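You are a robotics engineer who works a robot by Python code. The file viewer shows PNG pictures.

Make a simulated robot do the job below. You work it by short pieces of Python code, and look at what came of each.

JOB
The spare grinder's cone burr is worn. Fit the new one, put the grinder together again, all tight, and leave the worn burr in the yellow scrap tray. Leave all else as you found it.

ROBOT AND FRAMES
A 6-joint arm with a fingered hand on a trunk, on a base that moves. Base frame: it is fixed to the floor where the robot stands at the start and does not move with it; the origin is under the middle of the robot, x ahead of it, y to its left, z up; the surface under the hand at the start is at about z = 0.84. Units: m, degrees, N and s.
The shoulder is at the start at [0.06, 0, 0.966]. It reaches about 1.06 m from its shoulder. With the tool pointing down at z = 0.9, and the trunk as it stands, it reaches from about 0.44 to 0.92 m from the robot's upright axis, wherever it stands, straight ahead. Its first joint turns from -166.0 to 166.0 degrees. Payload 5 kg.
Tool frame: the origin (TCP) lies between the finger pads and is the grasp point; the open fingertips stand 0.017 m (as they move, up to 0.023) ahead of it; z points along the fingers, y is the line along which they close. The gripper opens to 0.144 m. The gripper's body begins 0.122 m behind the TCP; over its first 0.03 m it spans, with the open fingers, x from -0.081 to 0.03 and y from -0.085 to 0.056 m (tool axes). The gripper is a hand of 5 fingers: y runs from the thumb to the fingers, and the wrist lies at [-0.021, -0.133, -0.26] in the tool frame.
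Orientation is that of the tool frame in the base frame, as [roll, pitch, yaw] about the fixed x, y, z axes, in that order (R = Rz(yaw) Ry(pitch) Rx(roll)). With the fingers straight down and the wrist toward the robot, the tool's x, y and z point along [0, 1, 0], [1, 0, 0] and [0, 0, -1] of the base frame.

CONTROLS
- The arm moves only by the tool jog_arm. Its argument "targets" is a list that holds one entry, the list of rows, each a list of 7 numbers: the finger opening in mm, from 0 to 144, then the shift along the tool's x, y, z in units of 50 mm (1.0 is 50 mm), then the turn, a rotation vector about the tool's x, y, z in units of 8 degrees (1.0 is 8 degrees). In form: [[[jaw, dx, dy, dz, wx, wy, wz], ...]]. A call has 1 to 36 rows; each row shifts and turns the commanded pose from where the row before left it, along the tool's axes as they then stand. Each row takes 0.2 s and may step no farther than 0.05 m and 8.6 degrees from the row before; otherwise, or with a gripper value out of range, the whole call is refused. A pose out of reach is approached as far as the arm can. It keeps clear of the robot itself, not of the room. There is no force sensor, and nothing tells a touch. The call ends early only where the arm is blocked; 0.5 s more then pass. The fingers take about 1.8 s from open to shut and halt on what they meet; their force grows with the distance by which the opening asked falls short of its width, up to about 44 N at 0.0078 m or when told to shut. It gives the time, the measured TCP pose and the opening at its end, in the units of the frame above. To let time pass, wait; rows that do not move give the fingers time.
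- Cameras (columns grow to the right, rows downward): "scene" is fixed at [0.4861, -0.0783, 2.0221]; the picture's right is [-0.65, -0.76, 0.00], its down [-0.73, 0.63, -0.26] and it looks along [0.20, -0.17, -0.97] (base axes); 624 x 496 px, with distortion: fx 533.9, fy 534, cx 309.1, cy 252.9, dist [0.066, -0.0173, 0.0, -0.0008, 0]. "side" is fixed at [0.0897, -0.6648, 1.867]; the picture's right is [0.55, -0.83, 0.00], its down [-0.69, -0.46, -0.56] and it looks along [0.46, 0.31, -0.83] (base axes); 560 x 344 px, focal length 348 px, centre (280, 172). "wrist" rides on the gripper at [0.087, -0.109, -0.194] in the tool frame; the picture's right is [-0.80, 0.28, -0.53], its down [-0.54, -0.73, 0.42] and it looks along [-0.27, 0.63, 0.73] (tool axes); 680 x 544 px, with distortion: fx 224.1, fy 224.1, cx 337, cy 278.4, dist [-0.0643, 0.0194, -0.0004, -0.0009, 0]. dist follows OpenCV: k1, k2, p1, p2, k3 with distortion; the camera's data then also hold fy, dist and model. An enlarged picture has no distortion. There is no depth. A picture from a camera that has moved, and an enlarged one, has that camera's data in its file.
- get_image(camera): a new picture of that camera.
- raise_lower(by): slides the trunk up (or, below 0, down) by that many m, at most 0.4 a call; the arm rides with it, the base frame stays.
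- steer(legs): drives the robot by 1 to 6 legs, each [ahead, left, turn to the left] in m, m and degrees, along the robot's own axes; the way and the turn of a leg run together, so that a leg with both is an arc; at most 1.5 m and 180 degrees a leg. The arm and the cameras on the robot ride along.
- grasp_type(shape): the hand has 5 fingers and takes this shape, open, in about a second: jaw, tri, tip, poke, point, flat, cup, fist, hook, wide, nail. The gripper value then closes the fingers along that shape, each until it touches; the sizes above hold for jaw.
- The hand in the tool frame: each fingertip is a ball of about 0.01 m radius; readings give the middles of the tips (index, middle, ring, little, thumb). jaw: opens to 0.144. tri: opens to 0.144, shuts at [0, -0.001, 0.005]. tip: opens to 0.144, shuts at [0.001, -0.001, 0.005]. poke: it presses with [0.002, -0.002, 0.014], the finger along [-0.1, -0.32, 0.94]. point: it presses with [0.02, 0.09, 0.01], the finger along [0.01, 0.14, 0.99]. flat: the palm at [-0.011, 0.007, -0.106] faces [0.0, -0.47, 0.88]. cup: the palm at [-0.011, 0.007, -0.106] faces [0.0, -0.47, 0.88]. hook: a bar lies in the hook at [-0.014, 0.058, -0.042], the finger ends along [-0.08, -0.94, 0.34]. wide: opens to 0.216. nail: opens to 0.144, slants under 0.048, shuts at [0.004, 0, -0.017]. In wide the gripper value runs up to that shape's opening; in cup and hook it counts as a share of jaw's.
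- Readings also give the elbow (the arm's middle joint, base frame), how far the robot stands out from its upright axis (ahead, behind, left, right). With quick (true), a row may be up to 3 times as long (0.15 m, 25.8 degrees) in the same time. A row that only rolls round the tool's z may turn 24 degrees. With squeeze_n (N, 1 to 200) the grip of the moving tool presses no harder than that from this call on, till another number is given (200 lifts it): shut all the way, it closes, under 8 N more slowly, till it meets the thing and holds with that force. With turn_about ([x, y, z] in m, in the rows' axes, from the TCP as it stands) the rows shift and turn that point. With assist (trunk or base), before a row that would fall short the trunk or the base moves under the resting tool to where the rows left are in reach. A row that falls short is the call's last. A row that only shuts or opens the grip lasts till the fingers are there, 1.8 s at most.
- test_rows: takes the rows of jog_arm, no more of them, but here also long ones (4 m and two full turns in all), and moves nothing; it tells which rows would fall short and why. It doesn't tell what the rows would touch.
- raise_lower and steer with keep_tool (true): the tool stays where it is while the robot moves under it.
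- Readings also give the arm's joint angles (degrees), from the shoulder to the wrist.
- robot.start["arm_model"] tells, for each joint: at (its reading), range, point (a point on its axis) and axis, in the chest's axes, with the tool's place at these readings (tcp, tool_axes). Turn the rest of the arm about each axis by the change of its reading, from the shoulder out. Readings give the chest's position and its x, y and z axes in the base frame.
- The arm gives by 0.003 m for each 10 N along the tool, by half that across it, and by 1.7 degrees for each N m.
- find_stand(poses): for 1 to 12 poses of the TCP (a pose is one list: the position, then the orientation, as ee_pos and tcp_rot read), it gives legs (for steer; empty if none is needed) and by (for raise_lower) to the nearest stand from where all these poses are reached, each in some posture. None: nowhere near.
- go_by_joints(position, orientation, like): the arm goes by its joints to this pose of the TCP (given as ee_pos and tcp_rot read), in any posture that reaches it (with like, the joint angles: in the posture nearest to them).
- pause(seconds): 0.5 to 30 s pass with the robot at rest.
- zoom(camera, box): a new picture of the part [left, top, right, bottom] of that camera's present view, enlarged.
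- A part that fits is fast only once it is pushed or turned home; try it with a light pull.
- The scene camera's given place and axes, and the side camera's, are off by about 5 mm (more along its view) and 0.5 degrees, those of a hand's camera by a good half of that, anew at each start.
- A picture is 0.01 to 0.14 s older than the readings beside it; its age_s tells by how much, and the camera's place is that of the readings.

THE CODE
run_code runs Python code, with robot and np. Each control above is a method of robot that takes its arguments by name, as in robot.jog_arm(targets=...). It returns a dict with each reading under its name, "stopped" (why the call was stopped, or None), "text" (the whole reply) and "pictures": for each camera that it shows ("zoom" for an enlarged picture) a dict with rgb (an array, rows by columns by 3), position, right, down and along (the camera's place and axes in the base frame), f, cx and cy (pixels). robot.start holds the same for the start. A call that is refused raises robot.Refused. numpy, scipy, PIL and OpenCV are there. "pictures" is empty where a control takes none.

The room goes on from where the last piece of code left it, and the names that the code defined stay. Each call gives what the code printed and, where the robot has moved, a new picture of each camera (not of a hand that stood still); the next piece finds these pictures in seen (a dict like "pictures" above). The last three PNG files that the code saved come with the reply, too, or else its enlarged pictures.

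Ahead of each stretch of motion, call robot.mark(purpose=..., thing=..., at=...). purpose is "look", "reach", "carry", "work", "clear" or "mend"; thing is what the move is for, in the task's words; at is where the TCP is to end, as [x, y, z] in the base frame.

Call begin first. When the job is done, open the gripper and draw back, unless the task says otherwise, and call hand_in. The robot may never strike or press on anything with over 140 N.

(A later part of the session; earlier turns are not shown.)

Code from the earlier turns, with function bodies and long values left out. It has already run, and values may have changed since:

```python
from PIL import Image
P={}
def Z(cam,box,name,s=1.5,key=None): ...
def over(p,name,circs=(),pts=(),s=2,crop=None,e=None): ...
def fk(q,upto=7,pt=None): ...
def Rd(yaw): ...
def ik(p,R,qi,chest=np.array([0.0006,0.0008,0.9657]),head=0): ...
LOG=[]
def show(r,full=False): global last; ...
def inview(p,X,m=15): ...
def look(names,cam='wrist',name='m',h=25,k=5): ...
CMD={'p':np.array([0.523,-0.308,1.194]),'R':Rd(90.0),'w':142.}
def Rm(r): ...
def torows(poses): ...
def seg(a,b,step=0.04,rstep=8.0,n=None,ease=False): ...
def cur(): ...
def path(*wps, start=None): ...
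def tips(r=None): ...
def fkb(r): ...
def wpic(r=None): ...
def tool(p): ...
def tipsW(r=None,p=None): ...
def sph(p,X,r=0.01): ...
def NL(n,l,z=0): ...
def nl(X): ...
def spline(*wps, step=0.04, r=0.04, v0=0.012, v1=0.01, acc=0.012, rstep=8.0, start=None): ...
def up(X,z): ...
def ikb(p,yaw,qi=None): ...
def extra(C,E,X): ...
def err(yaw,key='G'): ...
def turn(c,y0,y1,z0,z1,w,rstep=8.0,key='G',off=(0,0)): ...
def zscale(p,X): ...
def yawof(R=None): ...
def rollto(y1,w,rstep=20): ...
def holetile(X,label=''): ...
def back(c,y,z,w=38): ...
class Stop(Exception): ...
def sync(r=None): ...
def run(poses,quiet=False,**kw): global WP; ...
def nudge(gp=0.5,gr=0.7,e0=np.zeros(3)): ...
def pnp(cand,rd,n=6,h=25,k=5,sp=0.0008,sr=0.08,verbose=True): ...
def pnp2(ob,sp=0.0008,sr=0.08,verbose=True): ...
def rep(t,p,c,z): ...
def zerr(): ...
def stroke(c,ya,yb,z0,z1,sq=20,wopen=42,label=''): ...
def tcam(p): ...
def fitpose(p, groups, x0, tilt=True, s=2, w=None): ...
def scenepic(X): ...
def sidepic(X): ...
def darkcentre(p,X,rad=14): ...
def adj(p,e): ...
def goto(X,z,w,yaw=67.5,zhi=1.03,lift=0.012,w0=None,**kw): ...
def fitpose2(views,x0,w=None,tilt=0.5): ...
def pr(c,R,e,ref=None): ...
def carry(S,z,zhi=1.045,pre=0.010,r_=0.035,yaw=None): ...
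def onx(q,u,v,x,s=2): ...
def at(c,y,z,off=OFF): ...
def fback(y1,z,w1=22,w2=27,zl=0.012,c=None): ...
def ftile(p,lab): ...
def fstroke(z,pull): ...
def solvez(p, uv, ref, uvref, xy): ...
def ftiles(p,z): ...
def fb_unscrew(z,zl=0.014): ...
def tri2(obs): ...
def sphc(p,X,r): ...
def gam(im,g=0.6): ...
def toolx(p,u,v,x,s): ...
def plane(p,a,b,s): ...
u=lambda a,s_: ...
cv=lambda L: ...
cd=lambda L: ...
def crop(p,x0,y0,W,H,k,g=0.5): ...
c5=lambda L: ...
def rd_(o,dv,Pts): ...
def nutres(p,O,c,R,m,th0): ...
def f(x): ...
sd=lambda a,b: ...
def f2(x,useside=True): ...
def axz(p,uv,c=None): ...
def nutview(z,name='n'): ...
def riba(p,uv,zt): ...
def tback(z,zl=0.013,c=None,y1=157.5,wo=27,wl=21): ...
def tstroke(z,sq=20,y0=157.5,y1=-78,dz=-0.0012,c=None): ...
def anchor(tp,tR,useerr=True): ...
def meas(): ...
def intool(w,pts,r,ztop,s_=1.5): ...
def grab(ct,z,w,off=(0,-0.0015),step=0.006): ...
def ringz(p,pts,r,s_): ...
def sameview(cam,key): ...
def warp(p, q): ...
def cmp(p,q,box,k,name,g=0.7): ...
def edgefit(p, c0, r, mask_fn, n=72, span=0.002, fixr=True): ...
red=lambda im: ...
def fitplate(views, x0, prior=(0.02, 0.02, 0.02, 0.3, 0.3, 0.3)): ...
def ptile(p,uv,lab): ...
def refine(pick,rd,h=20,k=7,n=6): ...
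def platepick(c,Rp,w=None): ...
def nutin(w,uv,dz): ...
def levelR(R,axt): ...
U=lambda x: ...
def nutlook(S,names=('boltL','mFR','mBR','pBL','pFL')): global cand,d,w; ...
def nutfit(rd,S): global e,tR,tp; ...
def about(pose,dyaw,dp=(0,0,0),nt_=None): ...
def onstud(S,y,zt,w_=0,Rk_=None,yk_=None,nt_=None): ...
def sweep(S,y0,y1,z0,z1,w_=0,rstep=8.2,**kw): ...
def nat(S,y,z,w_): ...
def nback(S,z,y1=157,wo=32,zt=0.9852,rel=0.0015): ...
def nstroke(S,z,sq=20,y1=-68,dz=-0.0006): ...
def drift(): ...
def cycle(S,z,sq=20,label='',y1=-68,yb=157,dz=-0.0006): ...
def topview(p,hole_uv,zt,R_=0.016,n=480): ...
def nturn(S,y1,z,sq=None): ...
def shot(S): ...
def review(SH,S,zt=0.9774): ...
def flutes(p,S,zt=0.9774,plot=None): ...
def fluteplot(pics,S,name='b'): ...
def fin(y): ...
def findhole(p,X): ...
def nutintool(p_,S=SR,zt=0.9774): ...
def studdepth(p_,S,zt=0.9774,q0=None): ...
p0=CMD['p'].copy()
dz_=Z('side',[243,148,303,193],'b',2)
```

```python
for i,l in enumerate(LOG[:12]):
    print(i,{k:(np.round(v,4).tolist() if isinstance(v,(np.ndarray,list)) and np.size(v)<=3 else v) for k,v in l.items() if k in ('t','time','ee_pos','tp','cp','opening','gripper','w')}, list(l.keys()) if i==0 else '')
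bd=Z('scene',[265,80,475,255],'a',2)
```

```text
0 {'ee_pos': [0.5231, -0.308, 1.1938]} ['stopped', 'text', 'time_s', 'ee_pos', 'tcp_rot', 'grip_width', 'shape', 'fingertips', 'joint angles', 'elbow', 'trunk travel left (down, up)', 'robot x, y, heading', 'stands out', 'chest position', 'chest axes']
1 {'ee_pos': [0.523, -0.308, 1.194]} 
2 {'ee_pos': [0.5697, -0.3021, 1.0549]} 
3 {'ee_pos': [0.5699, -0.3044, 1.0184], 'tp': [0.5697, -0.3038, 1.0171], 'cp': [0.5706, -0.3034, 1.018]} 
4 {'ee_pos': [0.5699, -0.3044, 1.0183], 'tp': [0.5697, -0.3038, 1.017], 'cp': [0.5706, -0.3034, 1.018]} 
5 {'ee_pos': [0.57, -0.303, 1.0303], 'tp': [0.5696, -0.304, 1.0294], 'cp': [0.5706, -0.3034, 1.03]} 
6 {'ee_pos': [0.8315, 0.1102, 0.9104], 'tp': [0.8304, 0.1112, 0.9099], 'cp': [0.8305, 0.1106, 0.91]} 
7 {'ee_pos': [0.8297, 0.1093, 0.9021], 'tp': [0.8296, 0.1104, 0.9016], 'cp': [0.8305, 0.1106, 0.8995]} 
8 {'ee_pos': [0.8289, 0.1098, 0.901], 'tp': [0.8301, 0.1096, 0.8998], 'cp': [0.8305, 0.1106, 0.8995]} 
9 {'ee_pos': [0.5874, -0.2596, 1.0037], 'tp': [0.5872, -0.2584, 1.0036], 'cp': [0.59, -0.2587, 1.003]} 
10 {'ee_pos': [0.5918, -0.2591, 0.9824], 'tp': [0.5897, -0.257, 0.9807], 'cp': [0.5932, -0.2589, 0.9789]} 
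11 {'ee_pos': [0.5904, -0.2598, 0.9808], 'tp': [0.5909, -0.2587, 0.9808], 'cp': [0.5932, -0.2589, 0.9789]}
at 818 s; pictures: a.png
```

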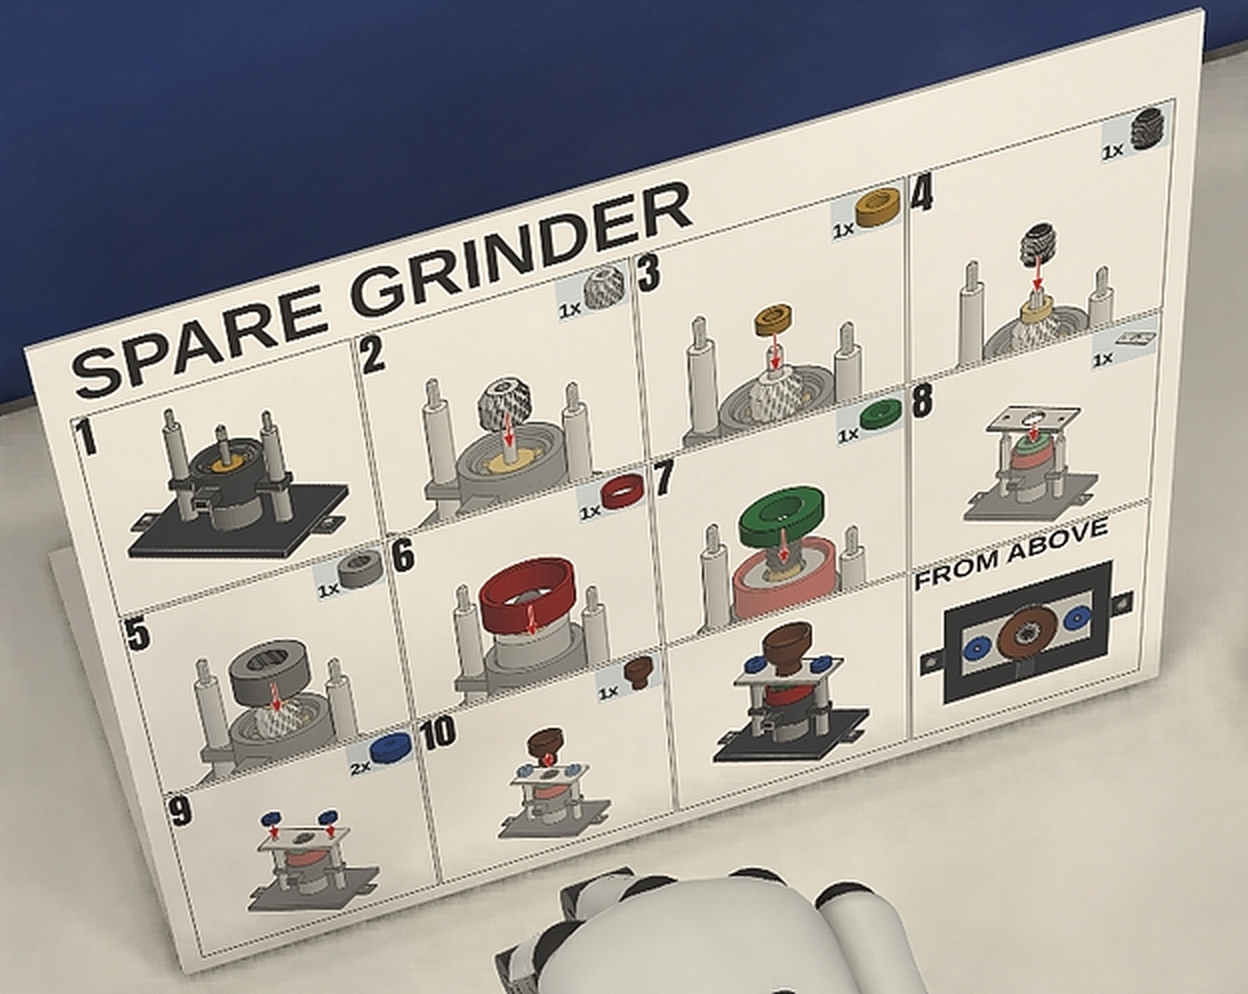

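```python
p0,R0,_=cur(); E=np.array([0.56,-0.14,1.13])
robot.mark(purpose="clear",thing="hopper",at=[float(v) for v in E])
ps=[(p0,R0,76)]
ps+=spline((p0+[0,0,0.065],R0,80),(E,R0,90),r=0.03,v0=0.008,start=(p0,R0,76))
print(len(ps),[np.round(p[0],3).tolist() for p in ps]); t=robot.test_rows(targets=[torows(ps)])['text']; print(t[:100])
if 'every row is in reach' in t:
    run(ps)
    s=Z('scene',[310,250,414,340],None,key='s16'); d=Z('side',[243,148,303,193],None,key='d16')
    cmp(P['s0'],s,[150,70,480,400],1.6,'a'); cmp(P['d0'],d,[100,40,420,340],1.7,'b')
```

```text
9 [[0.57, -0.305, 1.015], [0.57, -0.305, 1.029], [0.57, -0.305, 1.053], [0.569, -0.288, 1.084], [0.567, -0.252, 1.096], [0.565, -0.215, 1.107], [0.562, -0.18, 1.118], [0.561, -0.154, 1.126], [0.56, -0.14, 1.13]]
every row is in reach
fingertips at the last pose, as now bent (base frame): [[0.596, -0.143, 1.126]
t 821.5 pos [0.561, -0.1406, 1.1315] rot [179.7, 0.6, 67.4] w 0.089 stop None
   ee err [ 1.  -0.6  1.5] cam err [ 0.6 -0.5  0.9] deg [-0.26 -0.12 -0.15] q [27.2, -23.4, 0.0, 106.9, -16.6, 69.6, -24.4] chest [0.1036, 0.03, 0.9653]
tips [[12.1, 53.8, 6.2], [-11.9, 55.2, 6.6], [0.2, -55.2, 3.6]]
at 822 s; pictures: scene, wrist, side, a.png, b.png
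```

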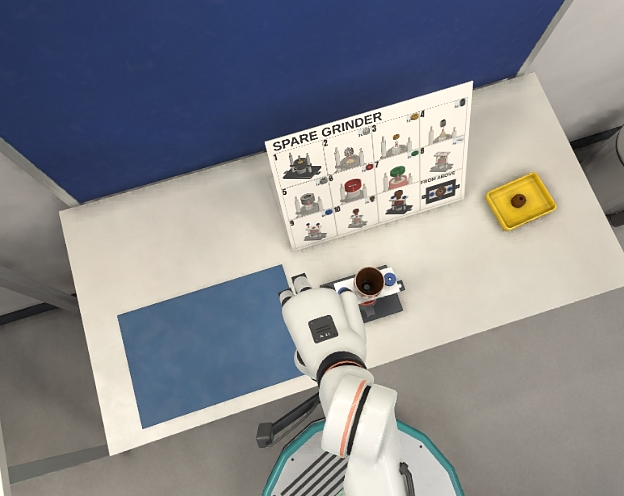

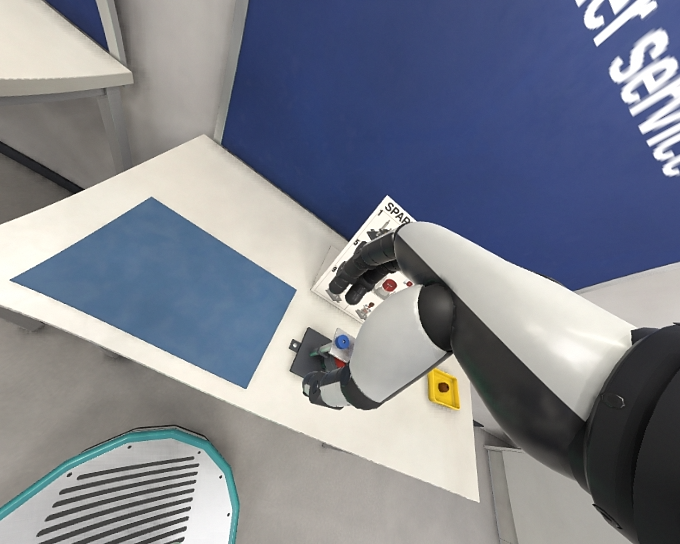

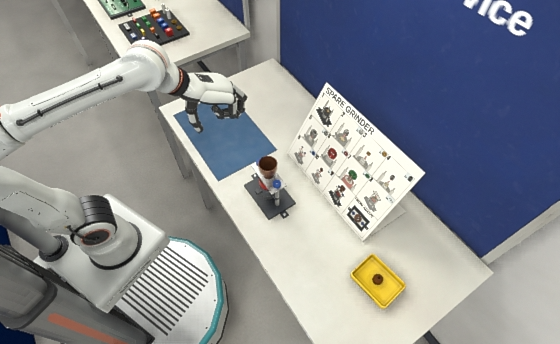

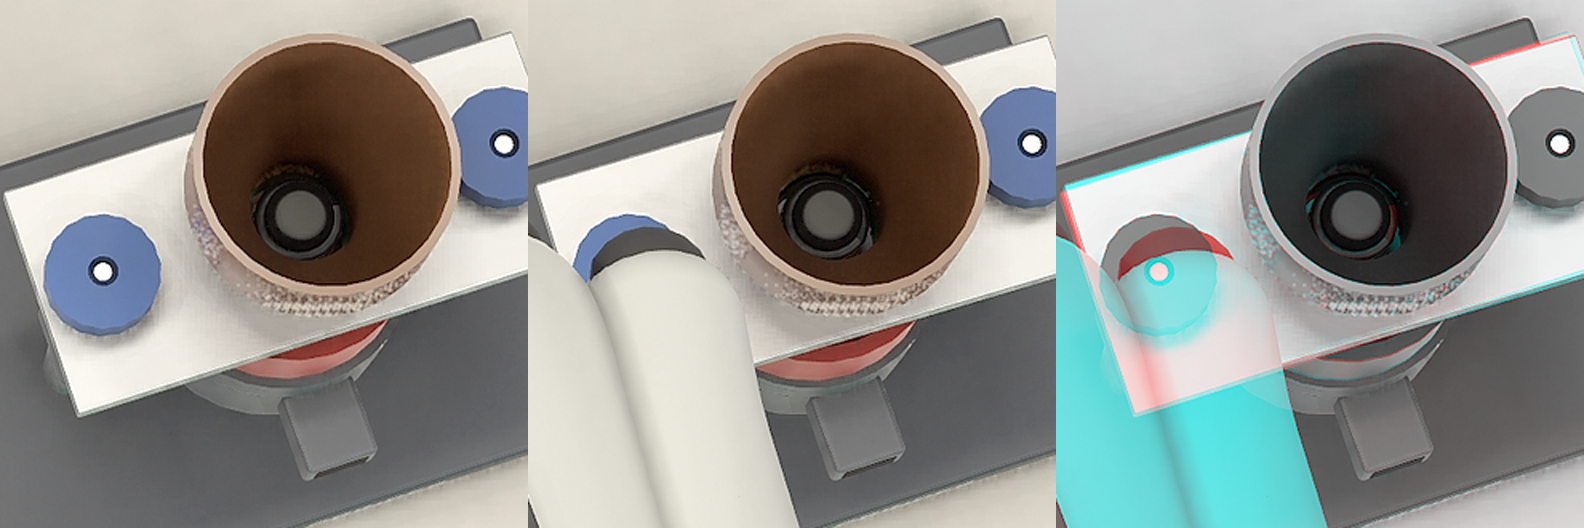

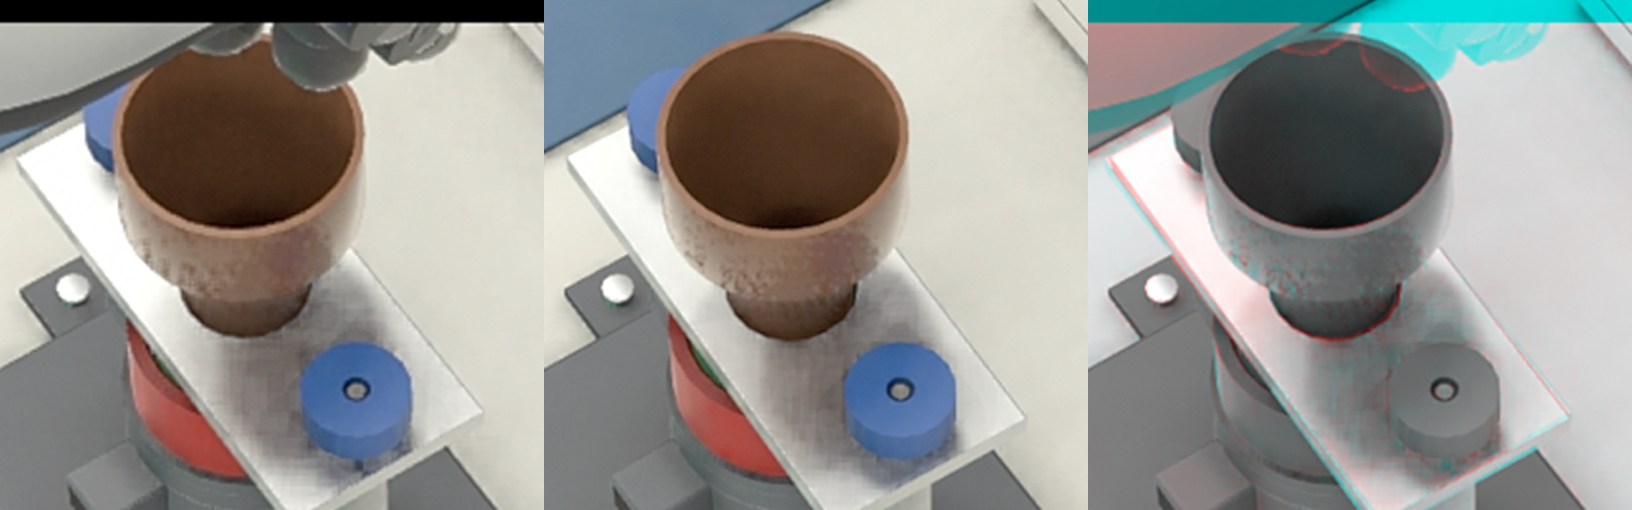

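```python
sc=robot.get_image(camera='scene')['pictures']['scene']; si=robot.get_image(camera='side')['pictures']['side']
Image.fromarray(np.hstack([np.asarray(P['scene0']['rgb']),np.asarray(sc['rgb'])]).astype('uint8')).save('a.png')
Image.fromarray(np.hstack([np.asarray(P['side0']['rgb']),np.asarray(si['rgb'])]).astype('uint8')).save('b.png')
t=Z('scene',[470,160,574,243],'c',1.3)
```

```text
at 822 s; pictures: a.png, b.png, c.png
```

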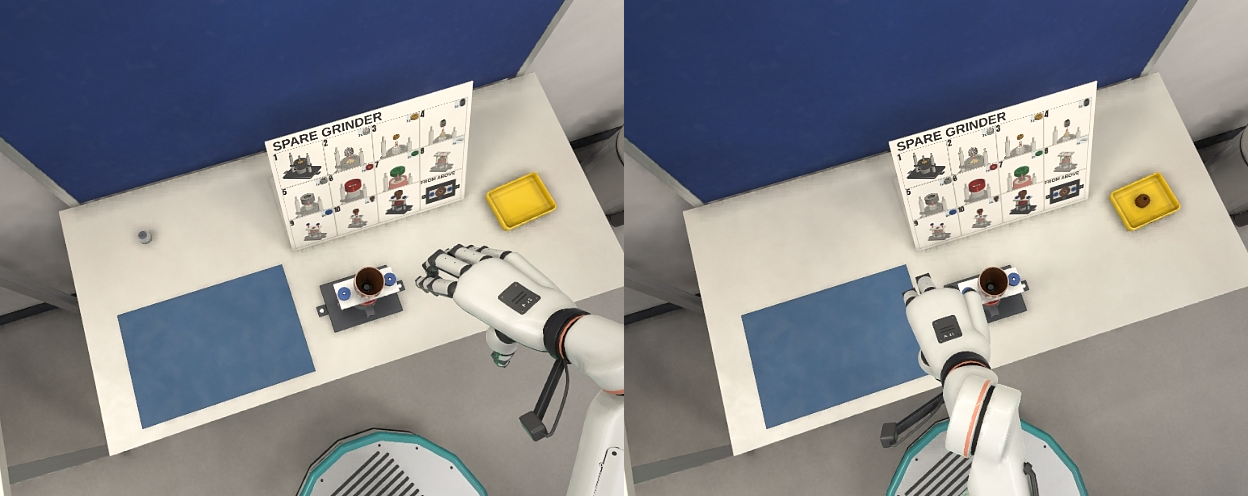

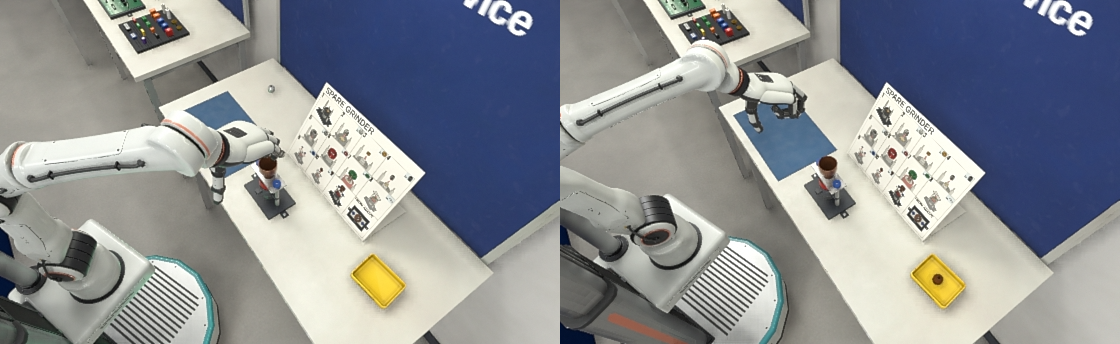

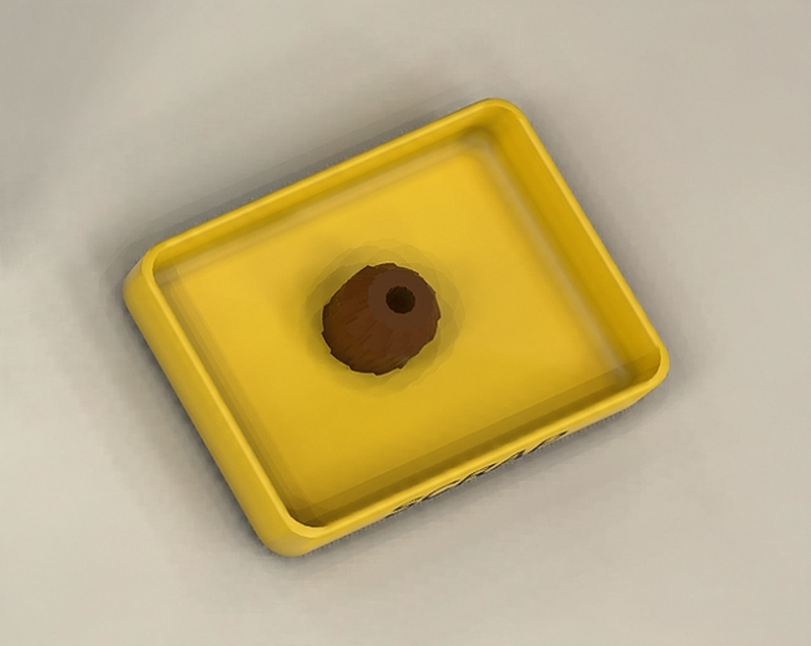

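Request:
hand_in()

```text
Handed in.
```

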